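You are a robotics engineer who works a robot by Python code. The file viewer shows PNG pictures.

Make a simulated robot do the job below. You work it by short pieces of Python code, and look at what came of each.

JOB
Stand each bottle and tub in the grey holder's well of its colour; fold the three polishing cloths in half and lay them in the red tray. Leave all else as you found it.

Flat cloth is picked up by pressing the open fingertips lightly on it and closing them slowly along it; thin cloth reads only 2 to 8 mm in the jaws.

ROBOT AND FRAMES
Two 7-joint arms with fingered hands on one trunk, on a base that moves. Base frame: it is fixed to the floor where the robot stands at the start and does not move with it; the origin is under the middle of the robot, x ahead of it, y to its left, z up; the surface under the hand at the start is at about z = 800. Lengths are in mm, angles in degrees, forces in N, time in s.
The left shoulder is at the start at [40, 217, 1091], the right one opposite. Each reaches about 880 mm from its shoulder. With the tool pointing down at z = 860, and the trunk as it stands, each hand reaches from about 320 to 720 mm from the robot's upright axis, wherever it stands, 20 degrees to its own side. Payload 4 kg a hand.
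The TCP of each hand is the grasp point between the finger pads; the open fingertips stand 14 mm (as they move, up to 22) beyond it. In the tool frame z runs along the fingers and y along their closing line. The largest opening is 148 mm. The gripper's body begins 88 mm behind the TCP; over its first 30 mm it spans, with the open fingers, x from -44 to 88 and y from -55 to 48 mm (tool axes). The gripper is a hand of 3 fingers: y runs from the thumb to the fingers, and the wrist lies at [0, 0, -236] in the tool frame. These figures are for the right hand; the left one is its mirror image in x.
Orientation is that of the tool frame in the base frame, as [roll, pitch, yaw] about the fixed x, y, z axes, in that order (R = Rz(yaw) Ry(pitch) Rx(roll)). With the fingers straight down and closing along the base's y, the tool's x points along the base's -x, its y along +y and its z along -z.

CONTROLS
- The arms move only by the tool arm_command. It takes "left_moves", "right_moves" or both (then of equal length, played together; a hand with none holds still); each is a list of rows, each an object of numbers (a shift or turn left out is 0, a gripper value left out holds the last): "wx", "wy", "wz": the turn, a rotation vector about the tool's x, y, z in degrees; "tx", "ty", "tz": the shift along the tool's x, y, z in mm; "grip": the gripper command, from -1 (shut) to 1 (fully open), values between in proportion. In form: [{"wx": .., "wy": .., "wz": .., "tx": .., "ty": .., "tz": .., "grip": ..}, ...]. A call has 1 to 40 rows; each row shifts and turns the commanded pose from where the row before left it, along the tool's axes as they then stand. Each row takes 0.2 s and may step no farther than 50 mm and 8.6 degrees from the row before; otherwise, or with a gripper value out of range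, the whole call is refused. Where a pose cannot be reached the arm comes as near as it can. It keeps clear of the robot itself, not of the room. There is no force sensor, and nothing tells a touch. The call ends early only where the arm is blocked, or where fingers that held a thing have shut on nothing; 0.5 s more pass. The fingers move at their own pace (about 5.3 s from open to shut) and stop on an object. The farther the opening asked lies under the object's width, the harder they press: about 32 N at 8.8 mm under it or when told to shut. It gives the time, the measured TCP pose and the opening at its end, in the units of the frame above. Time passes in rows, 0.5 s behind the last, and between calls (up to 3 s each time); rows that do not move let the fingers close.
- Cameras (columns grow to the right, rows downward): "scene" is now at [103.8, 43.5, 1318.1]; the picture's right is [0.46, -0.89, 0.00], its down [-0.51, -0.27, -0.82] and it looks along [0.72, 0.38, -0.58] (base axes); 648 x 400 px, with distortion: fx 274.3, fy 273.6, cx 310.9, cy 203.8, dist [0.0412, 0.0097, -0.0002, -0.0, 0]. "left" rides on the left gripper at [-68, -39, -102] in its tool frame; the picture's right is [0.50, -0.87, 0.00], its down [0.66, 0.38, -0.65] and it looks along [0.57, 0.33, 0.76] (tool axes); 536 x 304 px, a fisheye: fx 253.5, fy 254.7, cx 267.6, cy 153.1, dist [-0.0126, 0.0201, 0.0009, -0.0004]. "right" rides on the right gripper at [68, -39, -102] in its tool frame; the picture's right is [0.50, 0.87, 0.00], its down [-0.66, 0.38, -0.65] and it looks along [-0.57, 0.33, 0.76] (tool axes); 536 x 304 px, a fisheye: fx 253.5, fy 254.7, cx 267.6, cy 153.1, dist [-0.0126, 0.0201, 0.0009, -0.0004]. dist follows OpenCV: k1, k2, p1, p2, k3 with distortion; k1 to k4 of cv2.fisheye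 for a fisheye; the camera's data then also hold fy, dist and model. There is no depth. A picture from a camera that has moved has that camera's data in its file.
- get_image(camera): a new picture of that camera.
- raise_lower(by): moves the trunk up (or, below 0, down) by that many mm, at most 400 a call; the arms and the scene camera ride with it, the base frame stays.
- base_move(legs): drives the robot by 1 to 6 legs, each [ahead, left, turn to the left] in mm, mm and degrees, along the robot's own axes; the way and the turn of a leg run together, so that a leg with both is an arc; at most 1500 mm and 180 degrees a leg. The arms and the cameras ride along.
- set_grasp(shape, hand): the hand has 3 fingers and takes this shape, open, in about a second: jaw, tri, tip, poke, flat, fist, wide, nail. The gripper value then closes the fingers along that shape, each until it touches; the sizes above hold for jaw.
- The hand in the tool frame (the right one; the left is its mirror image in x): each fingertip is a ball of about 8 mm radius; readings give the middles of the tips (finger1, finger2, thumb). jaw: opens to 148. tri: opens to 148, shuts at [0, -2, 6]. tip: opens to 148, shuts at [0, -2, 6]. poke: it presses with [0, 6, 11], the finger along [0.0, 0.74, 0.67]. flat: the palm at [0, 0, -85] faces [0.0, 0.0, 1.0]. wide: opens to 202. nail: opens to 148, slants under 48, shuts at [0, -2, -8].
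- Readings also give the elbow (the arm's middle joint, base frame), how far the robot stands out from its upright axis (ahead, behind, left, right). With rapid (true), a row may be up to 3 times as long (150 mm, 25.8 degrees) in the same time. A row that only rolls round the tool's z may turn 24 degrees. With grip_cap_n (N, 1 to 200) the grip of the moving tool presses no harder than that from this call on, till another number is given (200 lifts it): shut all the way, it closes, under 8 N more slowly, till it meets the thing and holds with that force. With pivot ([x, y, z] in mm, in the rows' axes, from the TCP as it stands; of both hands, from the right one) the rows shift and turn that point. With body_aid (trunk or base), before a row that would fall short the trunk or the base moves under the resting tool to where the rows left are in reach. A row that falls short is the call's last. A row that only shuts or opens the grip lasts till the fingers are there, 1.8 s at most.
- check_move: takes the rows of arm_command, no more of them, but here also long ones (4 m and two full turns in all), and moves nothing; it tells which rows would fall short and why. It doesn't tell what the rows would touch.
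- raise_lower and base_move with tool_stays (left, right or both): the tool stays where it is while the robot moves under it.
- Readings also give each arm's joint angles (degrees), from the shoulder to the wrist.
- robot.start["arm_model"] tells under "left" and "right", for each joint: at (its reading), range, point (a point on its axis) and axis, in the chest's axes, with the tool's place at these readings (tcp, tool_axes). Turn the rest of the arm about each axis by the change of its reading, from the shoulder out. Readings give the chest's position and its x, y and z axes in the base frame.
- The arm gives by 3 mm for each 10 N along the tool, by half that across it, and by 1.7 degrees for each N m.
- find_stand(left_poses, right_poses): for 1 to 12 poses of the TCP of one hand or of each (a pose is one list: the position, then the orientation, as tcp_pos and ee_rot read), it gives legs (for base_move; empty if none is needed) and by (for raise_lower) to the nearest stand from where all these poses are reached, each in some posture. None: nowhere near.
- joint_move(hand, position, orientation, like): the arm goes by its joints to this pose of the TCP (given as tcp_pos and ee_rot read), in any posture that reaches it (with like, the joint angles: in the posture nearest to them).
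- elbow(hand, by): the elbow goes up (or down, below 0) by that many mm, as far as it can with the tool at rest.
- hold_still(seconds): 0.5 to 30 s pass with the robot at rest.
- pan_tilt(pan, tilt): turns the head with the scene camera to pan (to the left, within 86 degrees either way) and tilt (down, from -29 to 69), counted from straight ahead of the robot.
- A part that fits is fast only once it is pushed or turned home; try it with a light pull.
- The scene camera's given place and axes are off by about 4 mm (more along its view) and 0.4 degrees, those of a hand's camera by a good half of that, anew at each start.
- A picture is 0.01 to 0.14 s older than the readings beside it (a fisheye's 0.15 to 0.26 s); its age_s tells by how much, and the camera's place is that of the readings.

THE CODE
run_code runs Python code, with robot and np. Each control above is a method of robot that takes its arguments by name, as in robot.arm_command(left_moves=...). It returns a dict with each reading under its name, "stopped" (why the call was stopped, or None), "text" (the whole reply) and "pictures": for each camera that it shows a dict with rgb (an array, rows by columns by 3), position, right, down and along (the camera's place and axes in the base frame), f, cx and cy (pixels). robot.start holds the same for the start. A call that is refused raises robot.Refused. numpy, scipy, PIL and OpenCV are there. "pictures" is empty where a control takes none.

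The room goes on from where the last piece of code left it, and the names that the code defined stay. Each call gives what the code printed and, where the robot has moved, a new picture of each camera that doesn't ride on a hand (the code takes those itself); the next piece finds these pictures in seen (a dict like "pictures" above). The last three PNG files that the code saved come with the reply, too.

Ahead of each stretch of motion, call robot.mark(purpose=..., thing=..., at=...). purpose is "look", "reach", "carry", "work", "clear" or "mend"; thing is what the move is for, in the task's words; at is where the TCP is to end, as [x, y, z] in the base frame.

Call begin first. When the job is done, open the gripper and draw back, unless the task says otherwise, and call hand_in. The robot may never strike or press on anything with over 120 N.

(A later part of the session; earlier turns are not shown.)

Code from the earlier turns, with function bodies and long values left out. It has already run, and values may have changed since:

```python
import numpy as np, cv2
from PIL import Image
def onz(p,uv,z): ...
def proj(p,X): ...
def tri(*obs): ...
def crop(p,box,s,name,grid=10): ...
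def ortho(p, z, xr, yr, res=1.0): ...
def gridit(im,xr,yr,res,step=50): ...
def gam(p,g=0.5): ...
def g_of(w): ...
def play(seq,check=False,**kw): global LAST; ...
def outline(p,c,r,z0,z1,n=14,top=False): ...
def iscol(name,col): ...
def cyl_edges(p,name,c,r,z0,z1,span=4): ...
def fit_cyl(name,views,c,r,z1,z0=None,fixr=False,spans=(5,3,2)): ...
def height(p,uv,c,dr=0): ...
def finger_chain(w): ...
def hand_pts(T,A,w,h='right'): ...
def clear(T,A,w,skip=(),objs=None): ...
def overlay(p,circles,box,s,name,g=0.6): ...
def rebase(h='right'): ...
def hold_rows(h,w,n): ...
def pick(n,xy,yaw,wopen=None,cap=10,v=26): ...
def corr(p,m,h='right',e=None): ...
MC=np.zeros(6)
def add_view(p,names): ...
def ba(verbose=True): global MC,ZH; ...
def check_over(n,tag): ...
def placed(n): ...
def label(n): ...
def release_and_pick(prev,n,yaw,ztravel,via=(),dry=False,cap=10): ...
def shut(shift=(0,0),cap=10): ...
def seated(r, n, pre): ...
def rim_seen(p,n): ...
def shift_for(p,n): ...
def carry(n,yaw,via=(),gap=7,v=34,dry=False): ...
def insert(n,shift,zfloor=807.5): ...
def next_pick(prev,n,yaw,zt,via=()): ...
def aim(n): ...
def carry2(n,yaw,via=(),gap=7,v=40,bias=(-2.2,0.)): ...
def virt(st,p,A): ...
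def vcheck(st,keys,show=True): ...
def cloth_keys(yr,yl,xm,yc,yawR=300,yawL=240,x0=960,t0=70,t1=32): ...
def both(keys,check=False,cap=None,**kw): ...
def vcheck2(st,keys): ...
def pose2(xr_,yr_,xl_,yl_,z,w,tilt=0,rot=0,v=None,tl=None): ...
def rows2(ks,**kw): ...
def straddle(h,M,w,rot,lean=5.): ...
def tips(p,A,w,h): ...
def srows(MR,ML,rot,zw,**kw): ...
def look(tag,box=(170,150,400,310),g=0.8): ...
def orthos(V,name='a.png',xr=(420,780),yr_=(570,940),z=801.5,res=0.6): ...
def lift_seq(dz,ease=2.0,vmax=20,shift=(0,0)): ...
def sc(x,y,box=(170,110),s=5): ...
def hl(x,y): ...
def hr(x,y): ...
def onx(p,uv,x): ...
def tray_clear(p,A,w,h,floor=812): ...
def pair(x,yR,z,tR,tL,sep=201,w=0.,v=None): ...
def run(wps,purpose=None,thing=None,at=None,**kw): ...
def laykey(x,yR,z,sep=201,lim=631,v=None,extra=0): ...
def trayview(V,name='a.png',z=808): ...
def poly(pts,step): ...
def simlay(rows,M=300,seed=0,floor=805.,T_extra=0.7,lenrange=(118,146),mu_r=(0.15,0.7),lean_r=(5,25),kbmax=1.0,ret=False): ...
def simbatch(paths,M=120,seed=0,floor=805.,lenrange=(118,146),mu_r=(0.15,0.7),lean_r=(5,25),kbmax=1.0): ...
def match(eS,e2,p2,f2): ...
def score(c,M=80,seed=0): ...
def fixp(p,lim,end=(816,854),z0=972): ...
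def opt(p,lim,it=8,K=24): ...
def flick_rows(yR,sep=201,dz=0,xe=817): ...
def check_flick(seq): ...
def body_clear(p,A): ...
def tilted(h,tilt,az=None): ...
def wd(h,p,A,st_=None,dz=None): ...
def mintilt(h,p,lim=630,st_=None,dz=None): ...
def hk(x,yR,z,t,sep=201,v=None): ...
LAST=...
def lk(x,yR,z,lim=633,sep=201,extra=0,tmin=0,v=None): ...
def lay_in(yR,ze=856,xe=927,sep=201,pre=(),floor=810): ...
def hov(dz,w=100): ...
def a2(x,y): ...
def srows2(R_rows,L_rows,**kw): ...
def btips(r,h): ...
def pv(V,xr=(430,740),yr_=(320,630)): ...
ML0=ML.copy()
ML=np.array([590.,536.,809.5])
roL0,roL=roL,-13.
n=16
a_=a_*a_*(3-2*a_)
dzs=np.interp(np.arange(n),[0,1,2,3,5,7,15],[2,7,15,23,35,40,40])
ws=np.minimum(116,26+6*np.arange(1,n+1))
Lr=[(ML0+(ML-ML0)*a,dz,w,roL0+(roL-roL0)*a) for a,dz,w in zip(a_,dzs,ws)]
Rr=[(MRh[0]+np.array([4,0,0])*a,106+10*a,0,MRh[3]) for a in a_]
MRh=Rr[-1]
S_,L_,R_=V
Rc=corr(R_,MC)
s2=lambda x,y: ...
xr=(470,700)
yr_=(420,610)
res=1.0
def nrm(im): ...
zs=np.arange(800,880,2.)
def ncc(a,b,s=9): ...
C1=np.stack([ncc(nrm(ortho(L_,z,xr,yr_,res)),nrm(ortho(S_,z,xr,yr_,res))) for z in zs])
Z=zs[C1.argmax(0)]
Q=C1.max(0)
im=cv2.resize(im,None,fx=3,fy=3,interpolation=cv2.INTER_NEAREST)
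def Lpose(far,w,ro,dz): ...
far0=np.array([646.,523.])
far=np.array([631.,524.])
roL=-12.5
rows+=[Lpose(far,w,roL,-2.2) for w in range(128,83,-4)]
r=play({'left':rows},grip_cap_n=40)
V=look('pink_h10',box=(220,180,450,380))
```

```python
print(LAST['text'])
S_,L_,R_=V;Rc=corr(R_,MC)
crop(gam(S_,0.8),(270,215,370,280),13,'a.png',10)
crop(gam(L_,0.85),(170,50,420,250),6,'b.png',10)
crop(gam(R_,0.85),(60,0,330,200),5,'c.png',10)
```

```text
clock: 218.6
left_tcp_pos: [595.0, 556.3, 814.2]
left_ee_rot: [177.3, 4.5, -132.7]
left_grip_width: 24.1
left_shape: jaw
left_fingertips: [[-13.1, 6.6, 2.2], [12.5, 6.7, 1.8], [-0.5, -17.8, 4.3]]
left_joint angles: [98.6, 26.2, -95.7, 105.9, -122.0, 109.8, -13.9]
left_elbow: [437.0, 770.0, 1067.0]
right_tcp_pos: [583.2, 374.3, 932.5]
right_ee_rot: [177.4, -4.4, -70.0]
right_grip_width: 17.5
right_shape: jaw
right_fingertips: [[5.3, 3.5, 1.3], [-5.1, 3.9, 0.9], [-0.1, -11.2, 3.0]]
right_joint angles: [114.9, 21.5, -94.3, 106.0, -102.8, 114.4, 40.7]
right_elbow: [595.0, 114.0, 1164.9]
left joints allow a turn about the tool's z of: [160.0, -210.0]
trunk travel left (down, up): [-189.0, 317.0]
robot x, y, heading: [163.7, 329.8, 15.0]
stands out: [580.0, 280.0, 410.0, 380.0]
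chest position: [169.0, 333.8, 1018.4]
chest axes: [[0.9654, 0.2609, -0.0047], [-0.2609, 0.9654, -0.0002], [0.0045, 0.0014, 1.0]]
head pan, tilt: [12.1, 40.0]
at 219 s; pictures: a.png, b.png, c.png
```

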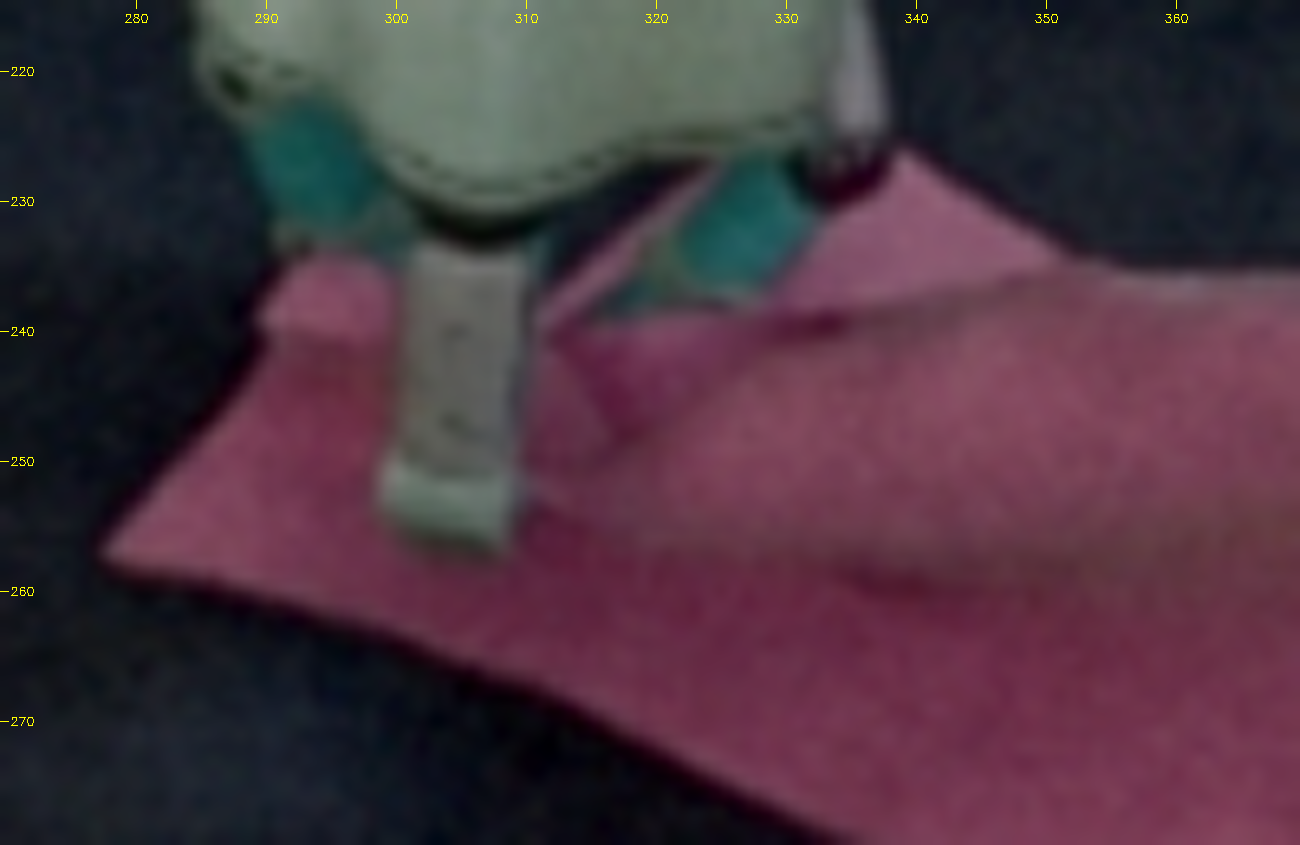

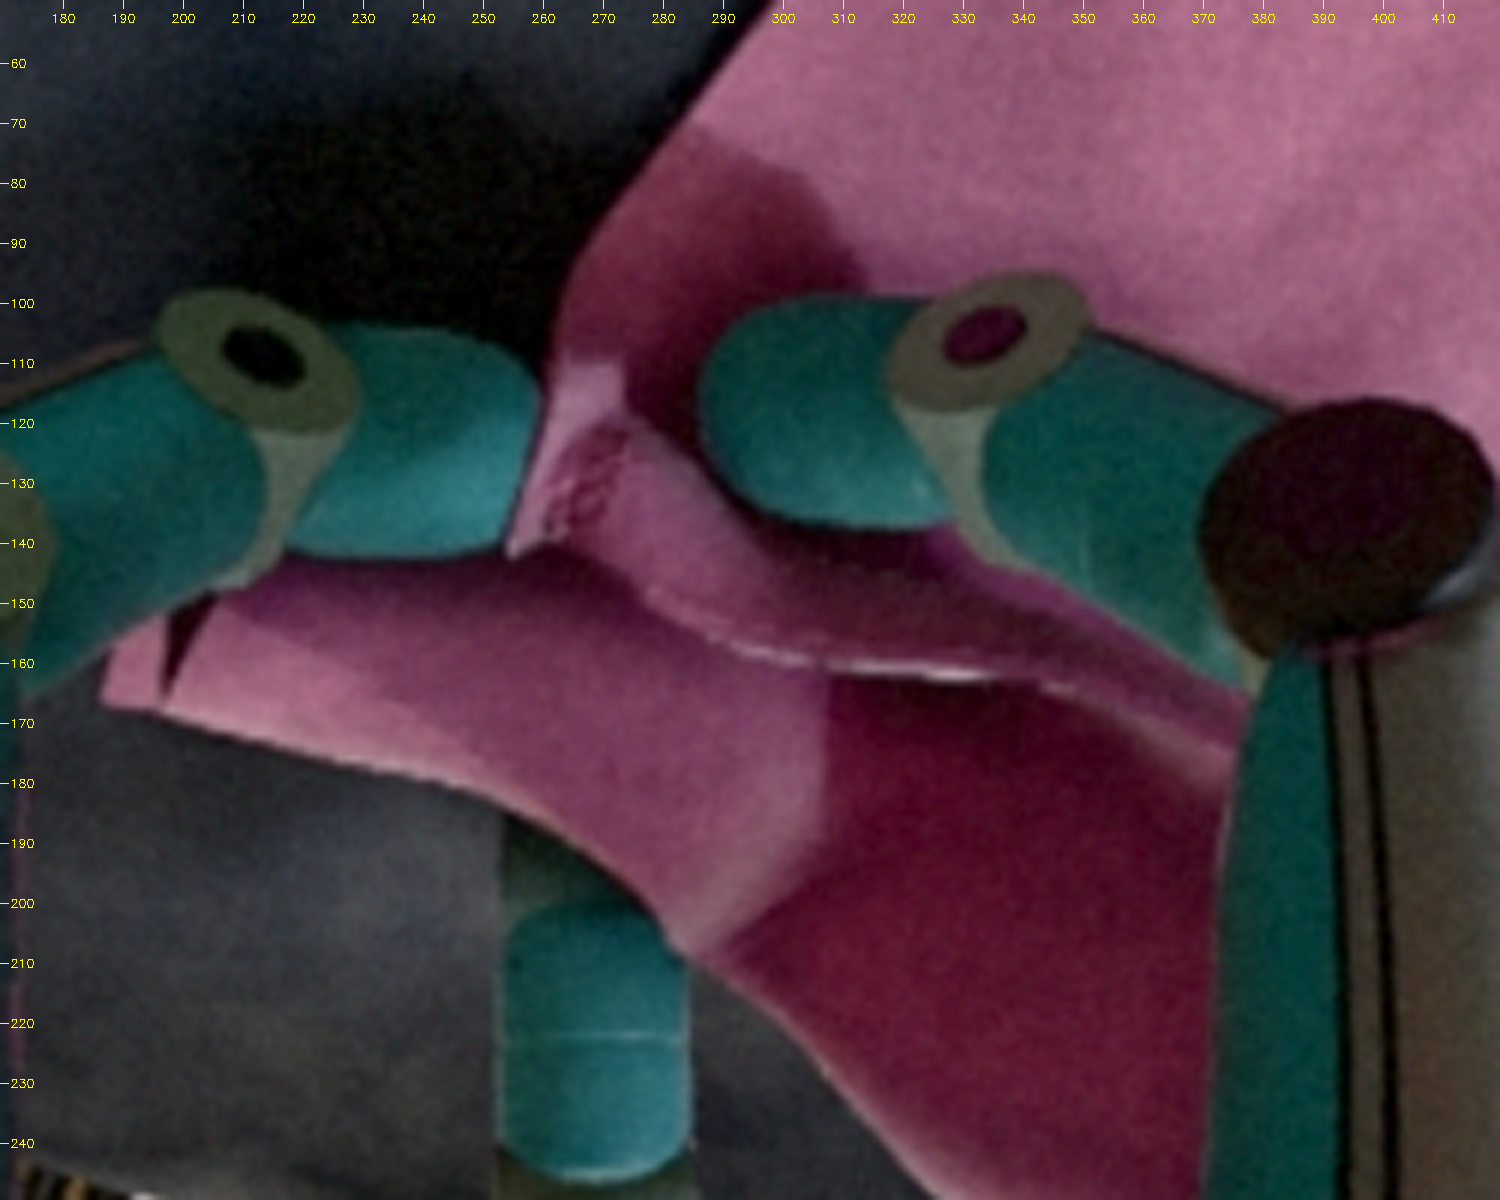

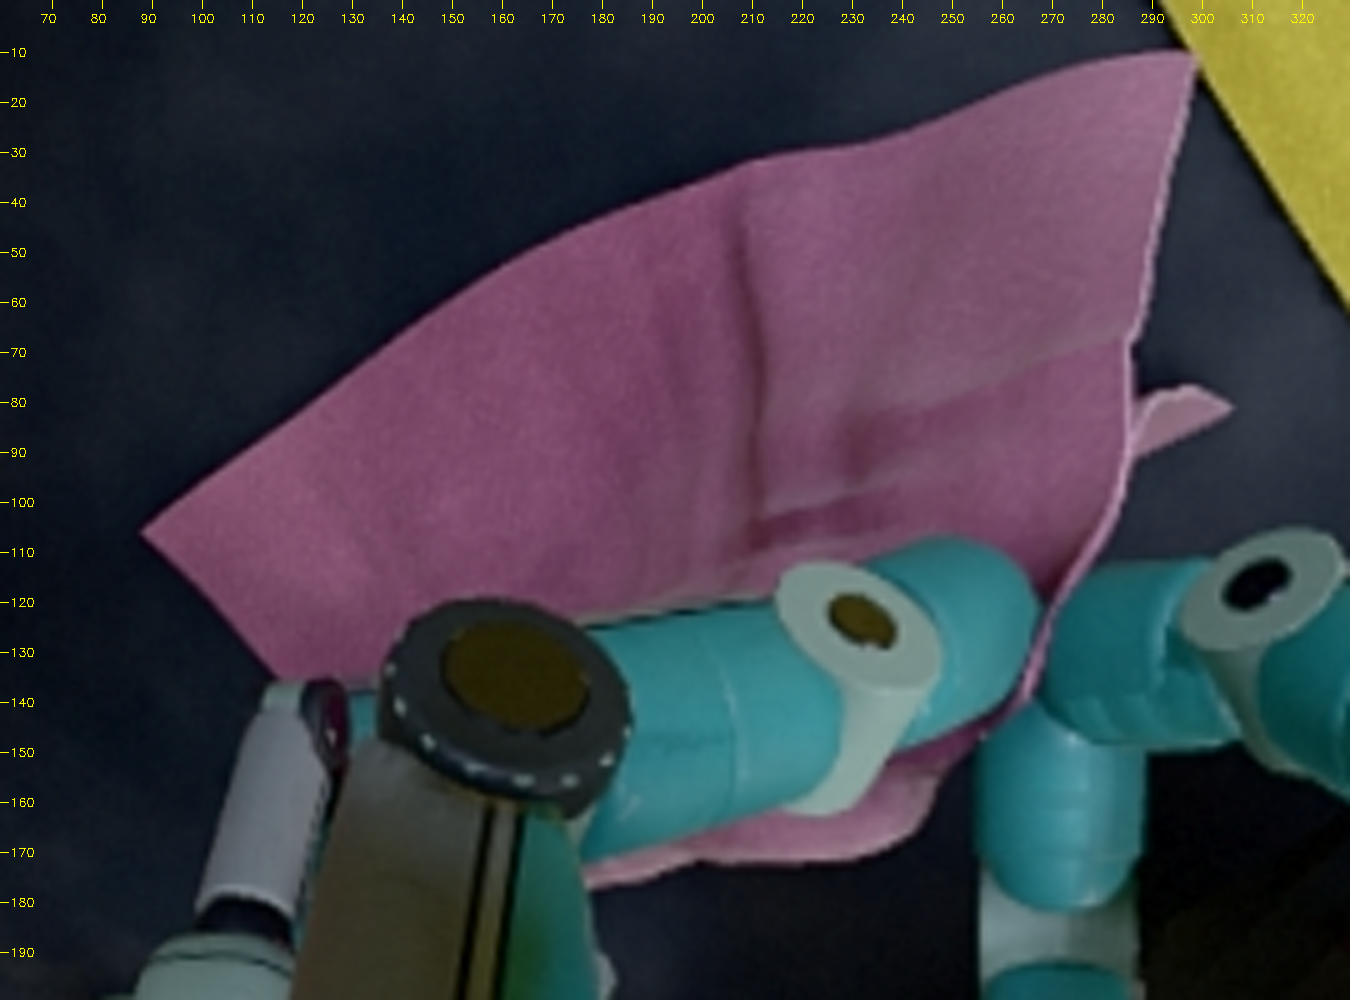

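```python
far=np.array([609.5,543.5])
rows=[Lpose(far,w,roL,dz) for w,dz in ((28,0),(33,-0.5),(38,-0.8),(43,-0.8),(48,-0.8),(53,-0.8),(58,-0.8),(63,-0.8),(68,0.5))]
rows+=[Lpose(far+[dx,-0.2*dx],w,roL,dz) for dx,w,dz in ((3,73,5),(7,78,13),(11,83,23),(14,86,33),(15,86,40),(15,86,42))]
robot.mark(purpose='mend',thing='pink polishing cloth',at=[float(x) for x in rows[-1][0]])
r=play({'left':rows})
for h in('right','left'): print(h,btips(r,h))
V=look('pink_h11',box=(220,180,450,380));pv(V)
```

```text
t 222.3 15 rows left at [587.7 573.7 858.3] off [ 0.9 -0.6 -1.4] ang [ 0.3  0.  -0.1] w 85.8 q [104, 29, -95, 106, -118, 113, -18] elb [421.0, 782.0, 1098.0] chest [169.0, 333.9, 1018.3]
right [[581.8, 368.1, 931.7], [577.9, 377.8, 931.3], [593.7, 378.0, 928.9]]
left [[599.3, 622.9, 856.9], [540.0, 559.6, 849.9], [626.1, 540.2, 850.4]]
at 222 s; pictures: scene, b.png, a.png, c.png
```

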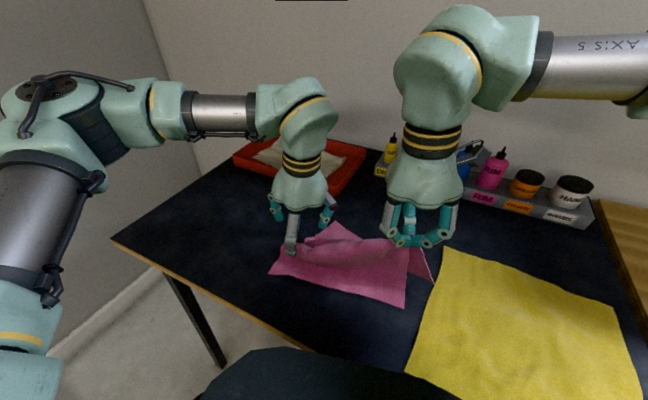

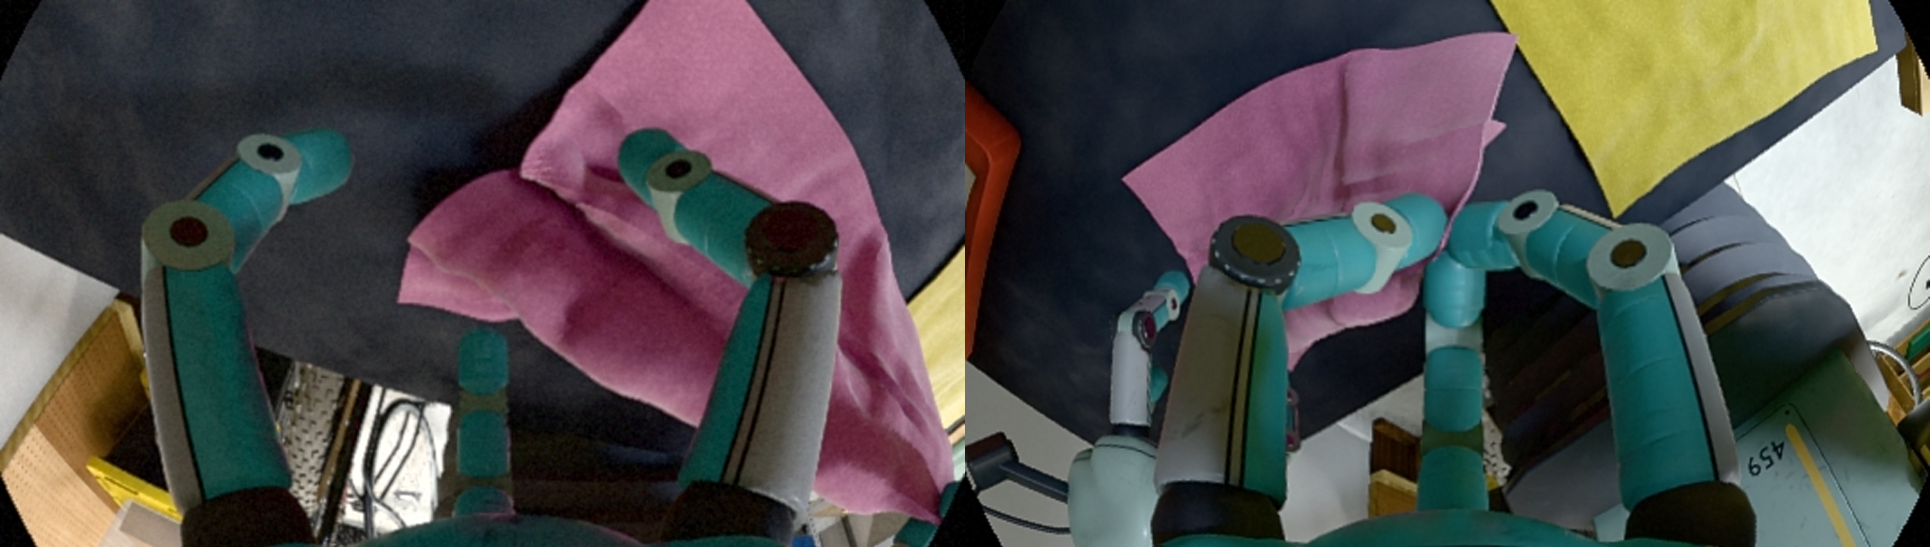

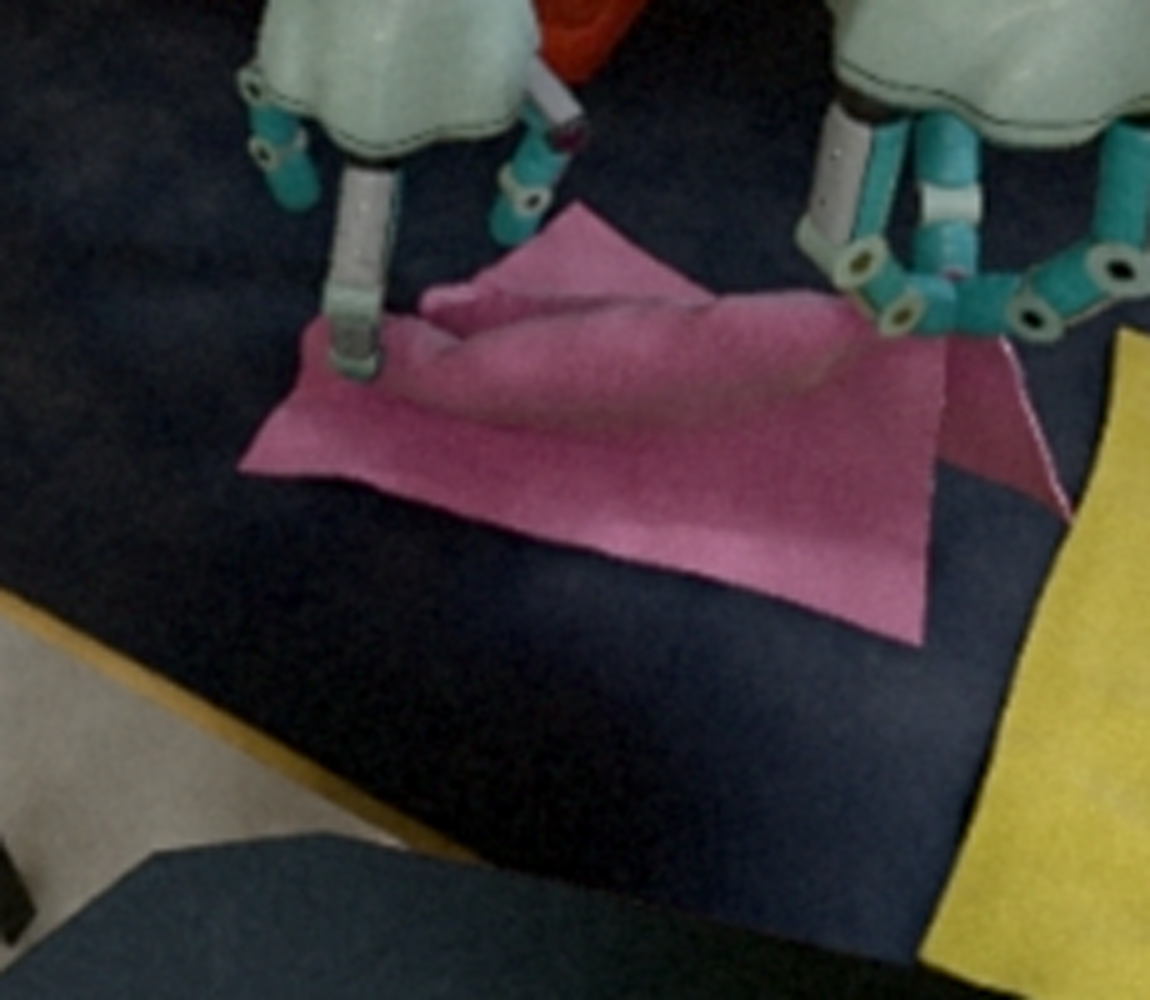

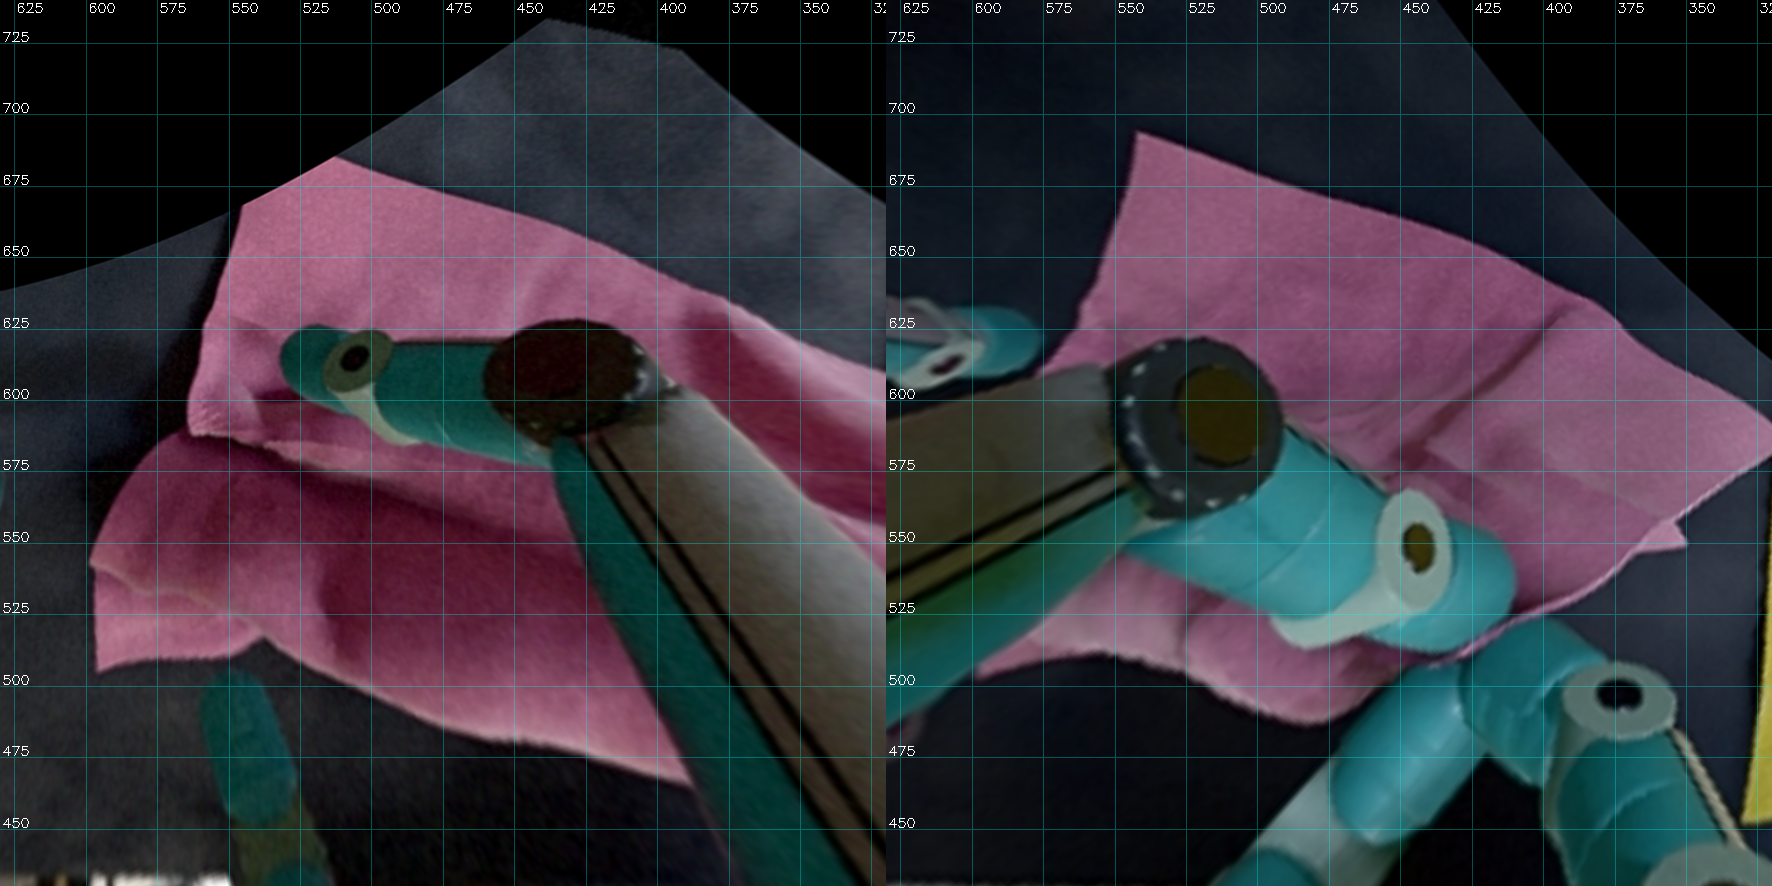

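```python
S_,L_,R_=V;Rc=corr(R_,MC)
crop(gam(S_,0.8),(260,210,370,285),12,'a.png',10)
crop(gam(L_,0.85),(200,30,420,220),6,'b.png',10)
print('B',tri((L_,hl(521,177)),(S_,s2(421,302))))
print('A',tri((L_,hl(408,238)),(S_,s2(305,335))))
print('nl',tri((L_,hl(398,302)),(S_,s2(238,469))))
print('fl',tri((Rc,hr(1122,179)),(S_,s2(578,201))))
print('nr',tri((Rc,hr(1506,124)),(S_,s2(921,645))))
print('fr',tri((Rc,hr(1517,35)),(S_,s2(1072,520))))
```

```text
B (array([596. , 565.3, 819.8]), [[0.5, -0.1], [-0.1, -0.0]])
A (array([558.4, 597.2, 821.5]), [[0.4, -0.0], [-0.1, -0.0]])
nl (array([505.1, 595.4, 801. ]), [[0.5, -0.1], [-0.2, -0.1]])
fl (array([692.1, 536.2, 808. ]), [[0.0, -0.0], [-0.0, -0.0]])
nr (array([550.5, 349.9, 803.5]), [[-0.5, 0.3], [0.4, 0.2]])
fr (array([595.4, 318.1, 838.6]), [[-0.6, 0.4], [0.4, 0.1]])
at 222 s; pictures: a.png, b.png
```

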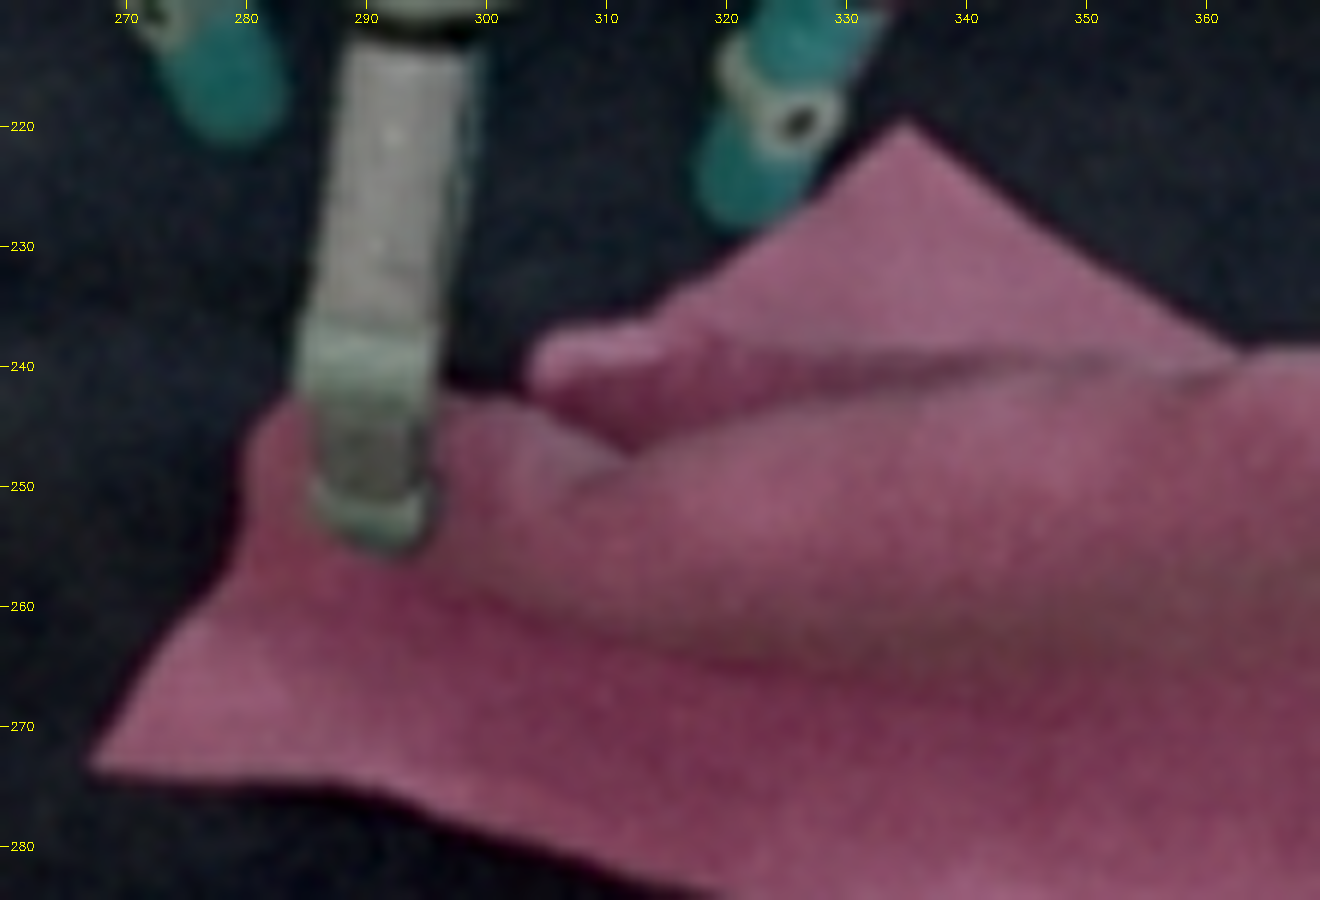

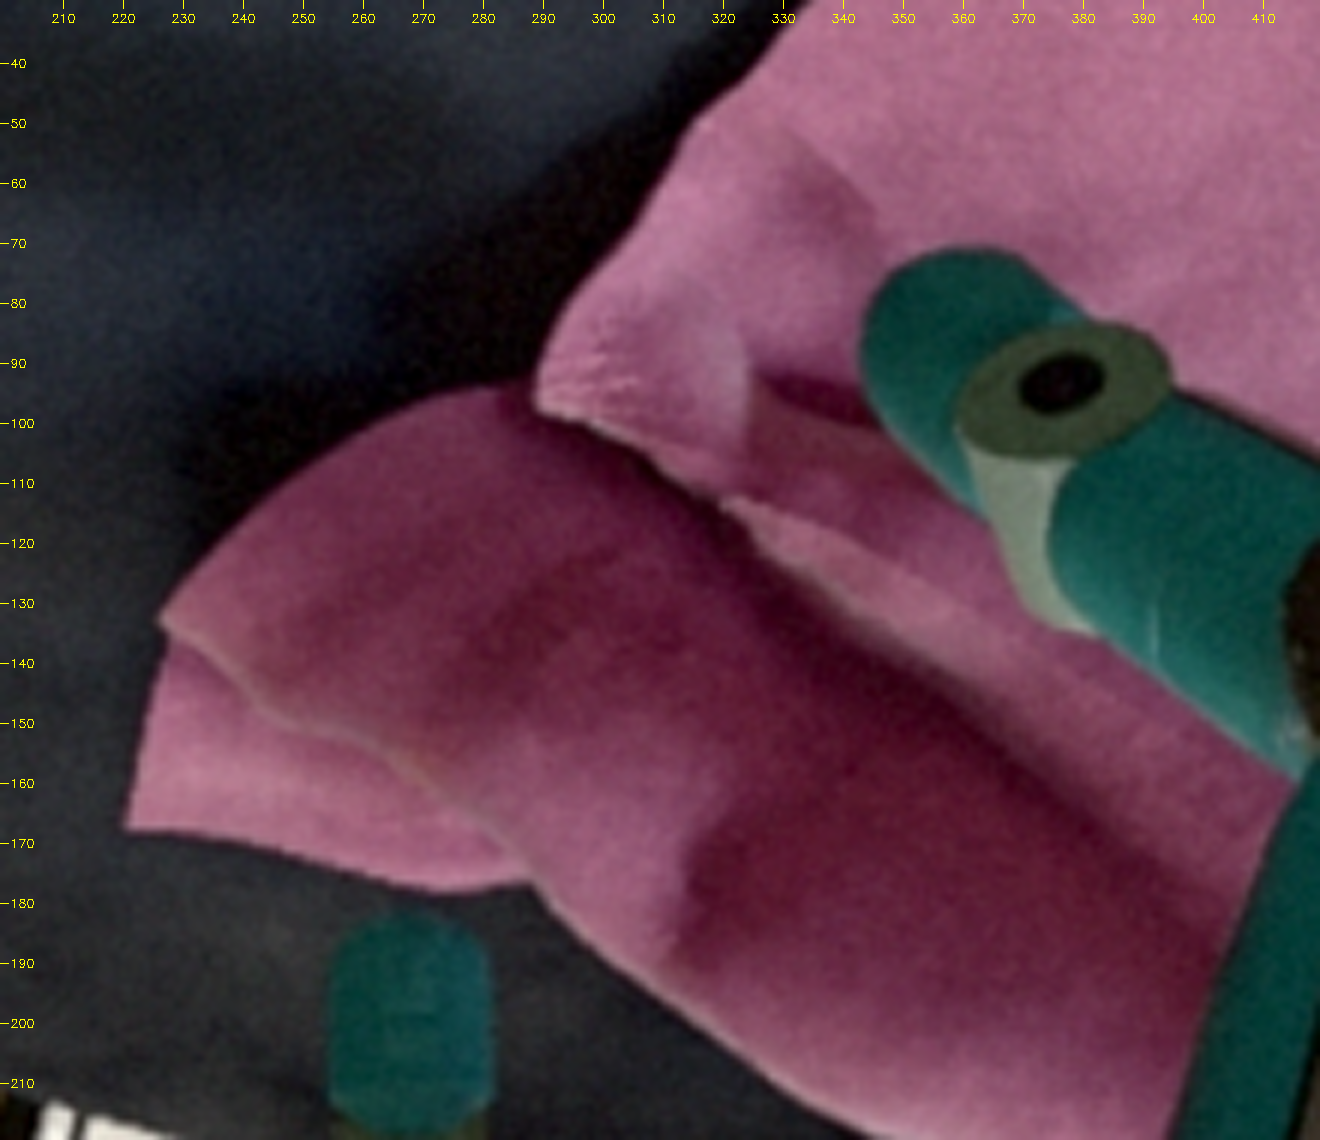

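```python
for uv in [(292,98),(305,105),(320,112),(335,122),(350,133),(370,150)]:
    out=[]
    for z in np.arange(810,850,1.):
        X=onz(L_,np.array(uv,float),z);q=proj(S_,X);out.append((abs(q[1]-np.interp(q[0],[304,308,313,322,345,362],[240,238,238,239.5,240,239])),X.round(1),q.round(1)))
    out.sort(key=lambda t:t[0]);print(uv,out[0][1:],round(out[0][0],1))
for uv in [(290,94),(300,108),(310,120),(270,96),(250,107)]:
    print(uv,[onz(L_,np.array(uv,float),z).round(0).tolist() for z in (803,812)])
```

```text
(292, 98) (array([596.6, 564.1, 820. ]), array([304.4, 239.9])) 0.1
(305, 105) (array([598.7, 556.6, 828. ]), array([308. , 237.8])) 0.2
(320, 112) (array([599.5, 547.6, 832. ]), array([312.2, 237.7])) 0.3
(335, 122) (array([598.6, 537.8, 836. ]), array([316.4, 238.3])) 0.2
(350, 133) (array([597.2, 527.7, 840. ]), array([320.8, 239.2])) 0.1
(370, 150) (array([594.9, 514. , 847. ]), array([326.9, 239.9])) 0.3
(290, 94) [[591.0, 564.0, 803.0], [595.0, 565.0, 812.0]]
(300, 108) [[584.0, 553.0, 803.0], [588.0, 555.0, 812.0]]
(310, 120) [[577.0, 543.0, 803.0], [582.0, 545.0, 812.0]]
(270, 96) [[585.0, 576.0, 803.0], [589.0, 577.0, 812.0]]
(250, 107) [[572.0, 587.0, 803.0], [577.0, 587.0, 812.0]]
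at 222 s; pictures: none, as the robot has not moved
```

```python
M0=np.array([582.5,549.5,809.5]);ML=np.array([603.,545.,809.5]);ro0,roL=roL,-8.
ws=[80,74,69,63,58,52,47,42,38,36,36,36,36,36]
dzs=[42,42,42,42,41,40,38,35,30,23,16,10,6,5]
rows=[]
for w,dz in zip(ws,dzs):
    a=(86-w)/50;rows.append(straddle('left',M0+(ML-M0)*a+[0,0,dz],w,ro0+(roL-ro0)*a))
robot.mark(purpose='reach',thing='pink polishing cloth',at=[float(x) for x in rows[-1][0]])
r=play({'left':rows},grip_cap_n=25)
print(btips(r,'left'))
V=look('pink_h12',box=(220,180,450,380))
crop(gam(V[1],0.85),(170,30,420,230),6,'c.png',10)
```

```text
t 225.4 14 rows left at [606.2 556.6 820.7] off [ 1.5 -0.7 -0.9] ang [0.5 0.  0. ] w 33.9 q [100, 25, -96, 103, -121, 110, -12] elb [441.0, 763.0, 1073.0] chest [169.2, 333.8, 1018.3]
[[608.9, 581.9, 817.1], [581.0, 547.0, 813.9], [626.6, 542.0, 813.5]]
at 225 s; pictures: scene, b.png, a.png, c.png
```

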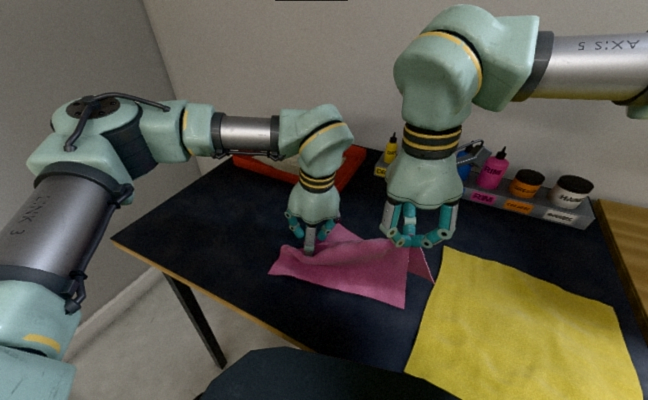

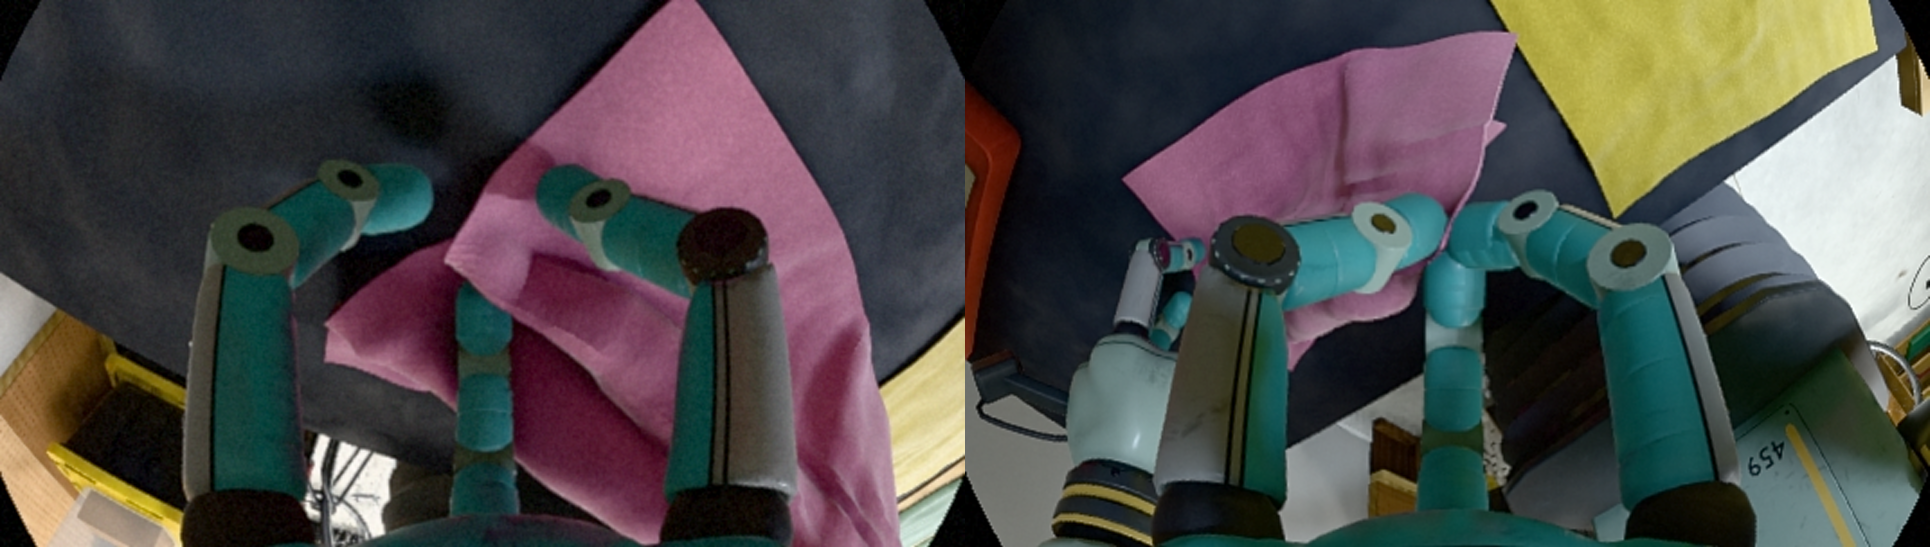

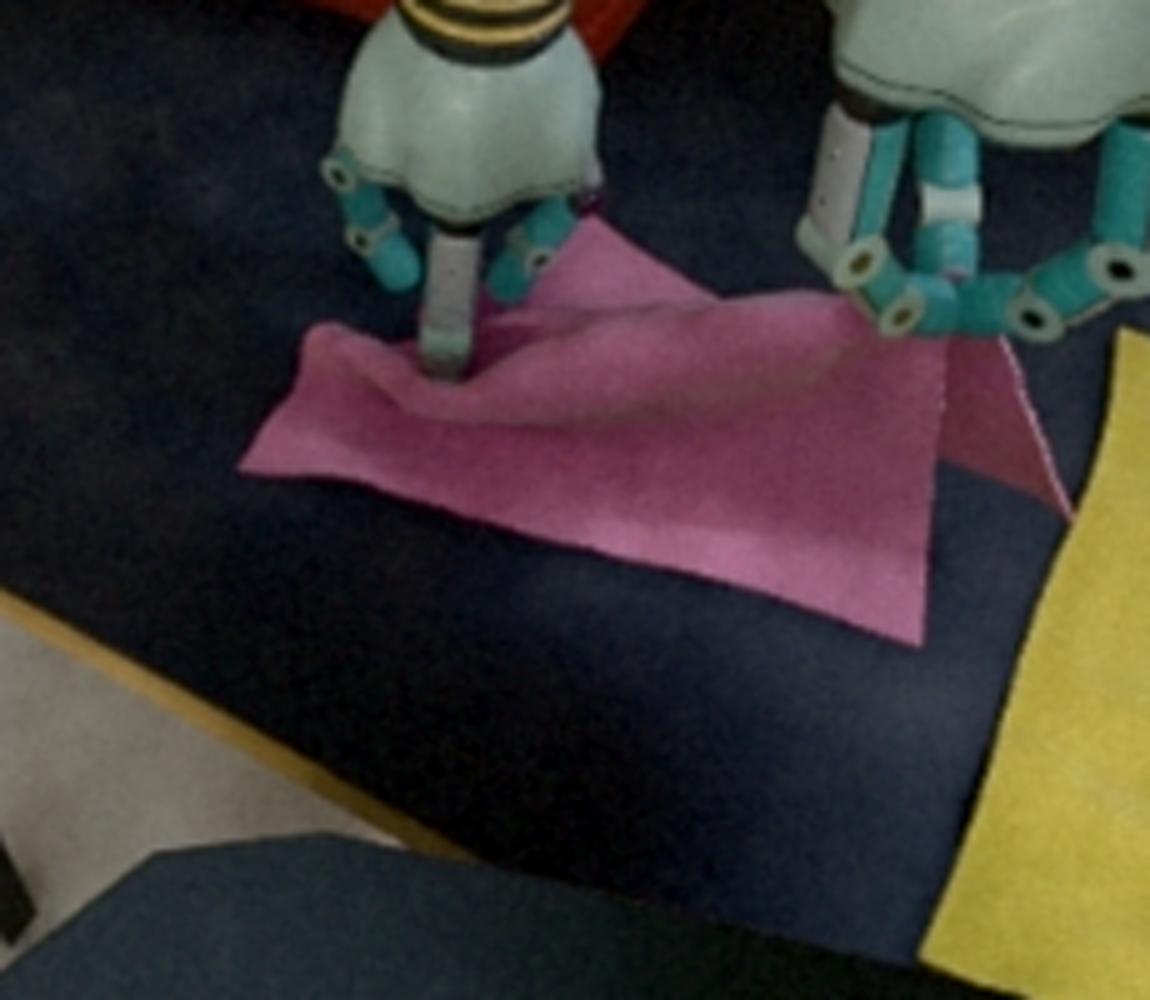

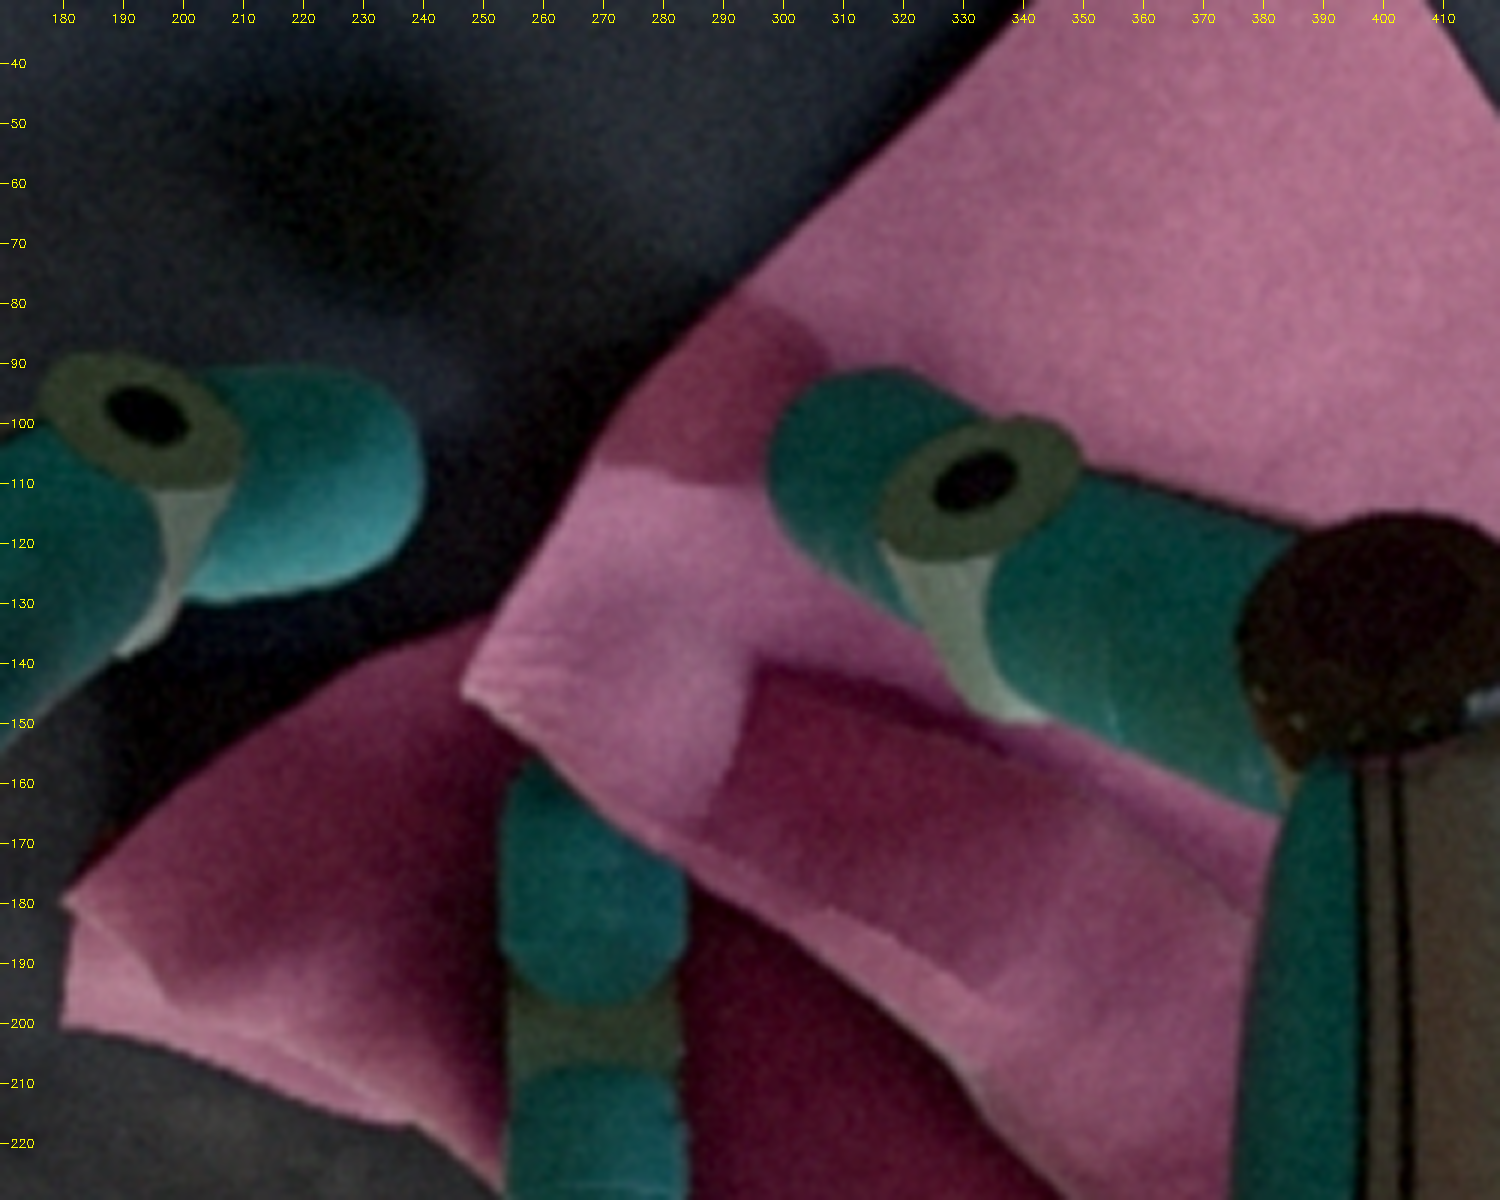

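```python
ML=np.array([604.,545.,809.5])
rows=[straddle('left',ML+[0,0,dz],w,roL) for dz,w in ((3.5,31),(2.5,26),(2,21),(2,16),(2,10),(2,0),(2,0),(2,0),(2,0))]
rows+=[straddle('left',ML+[0,0,dz],0,roL) for dz in (4,9,16,24,31,35)]
robot.mark(purpose='work',thing='pink polishing cloth',at=[float(x) for x in rows[-1][0]])
r=play({'left':rows},grip_cap_n=25)
print(btips(r,'left'),r['left_fingertips'])
V=look('pink_h13',box=(220,180,450,380))
crop(gam(V[1],0.85),(170,30,420,230),6,'c.png',10)
```

```text
t 228.8 15 rows left at [605.4 547.2 849.5] off [ 0.9 -1.2 -1.3] ang [ 0.4 -0.1  0.1] w 14.3 q [102, 24, -94, 102, -120, 114, -13] elb [443.0, 756.0, 1088.0] chest [169.2, 333.7, 1017.4]
[[605.7, 556.6, 847.6], [596.9, 544.6, 846.7], [612.4, 541.6, 846.5]] [[-7.4, 5.4, 2.8], [7.5, 5.0, 2.4], [0.4, -9.1, 2.6]]
at 229 s; pictures: scene, b.png, a.png, c.png
```

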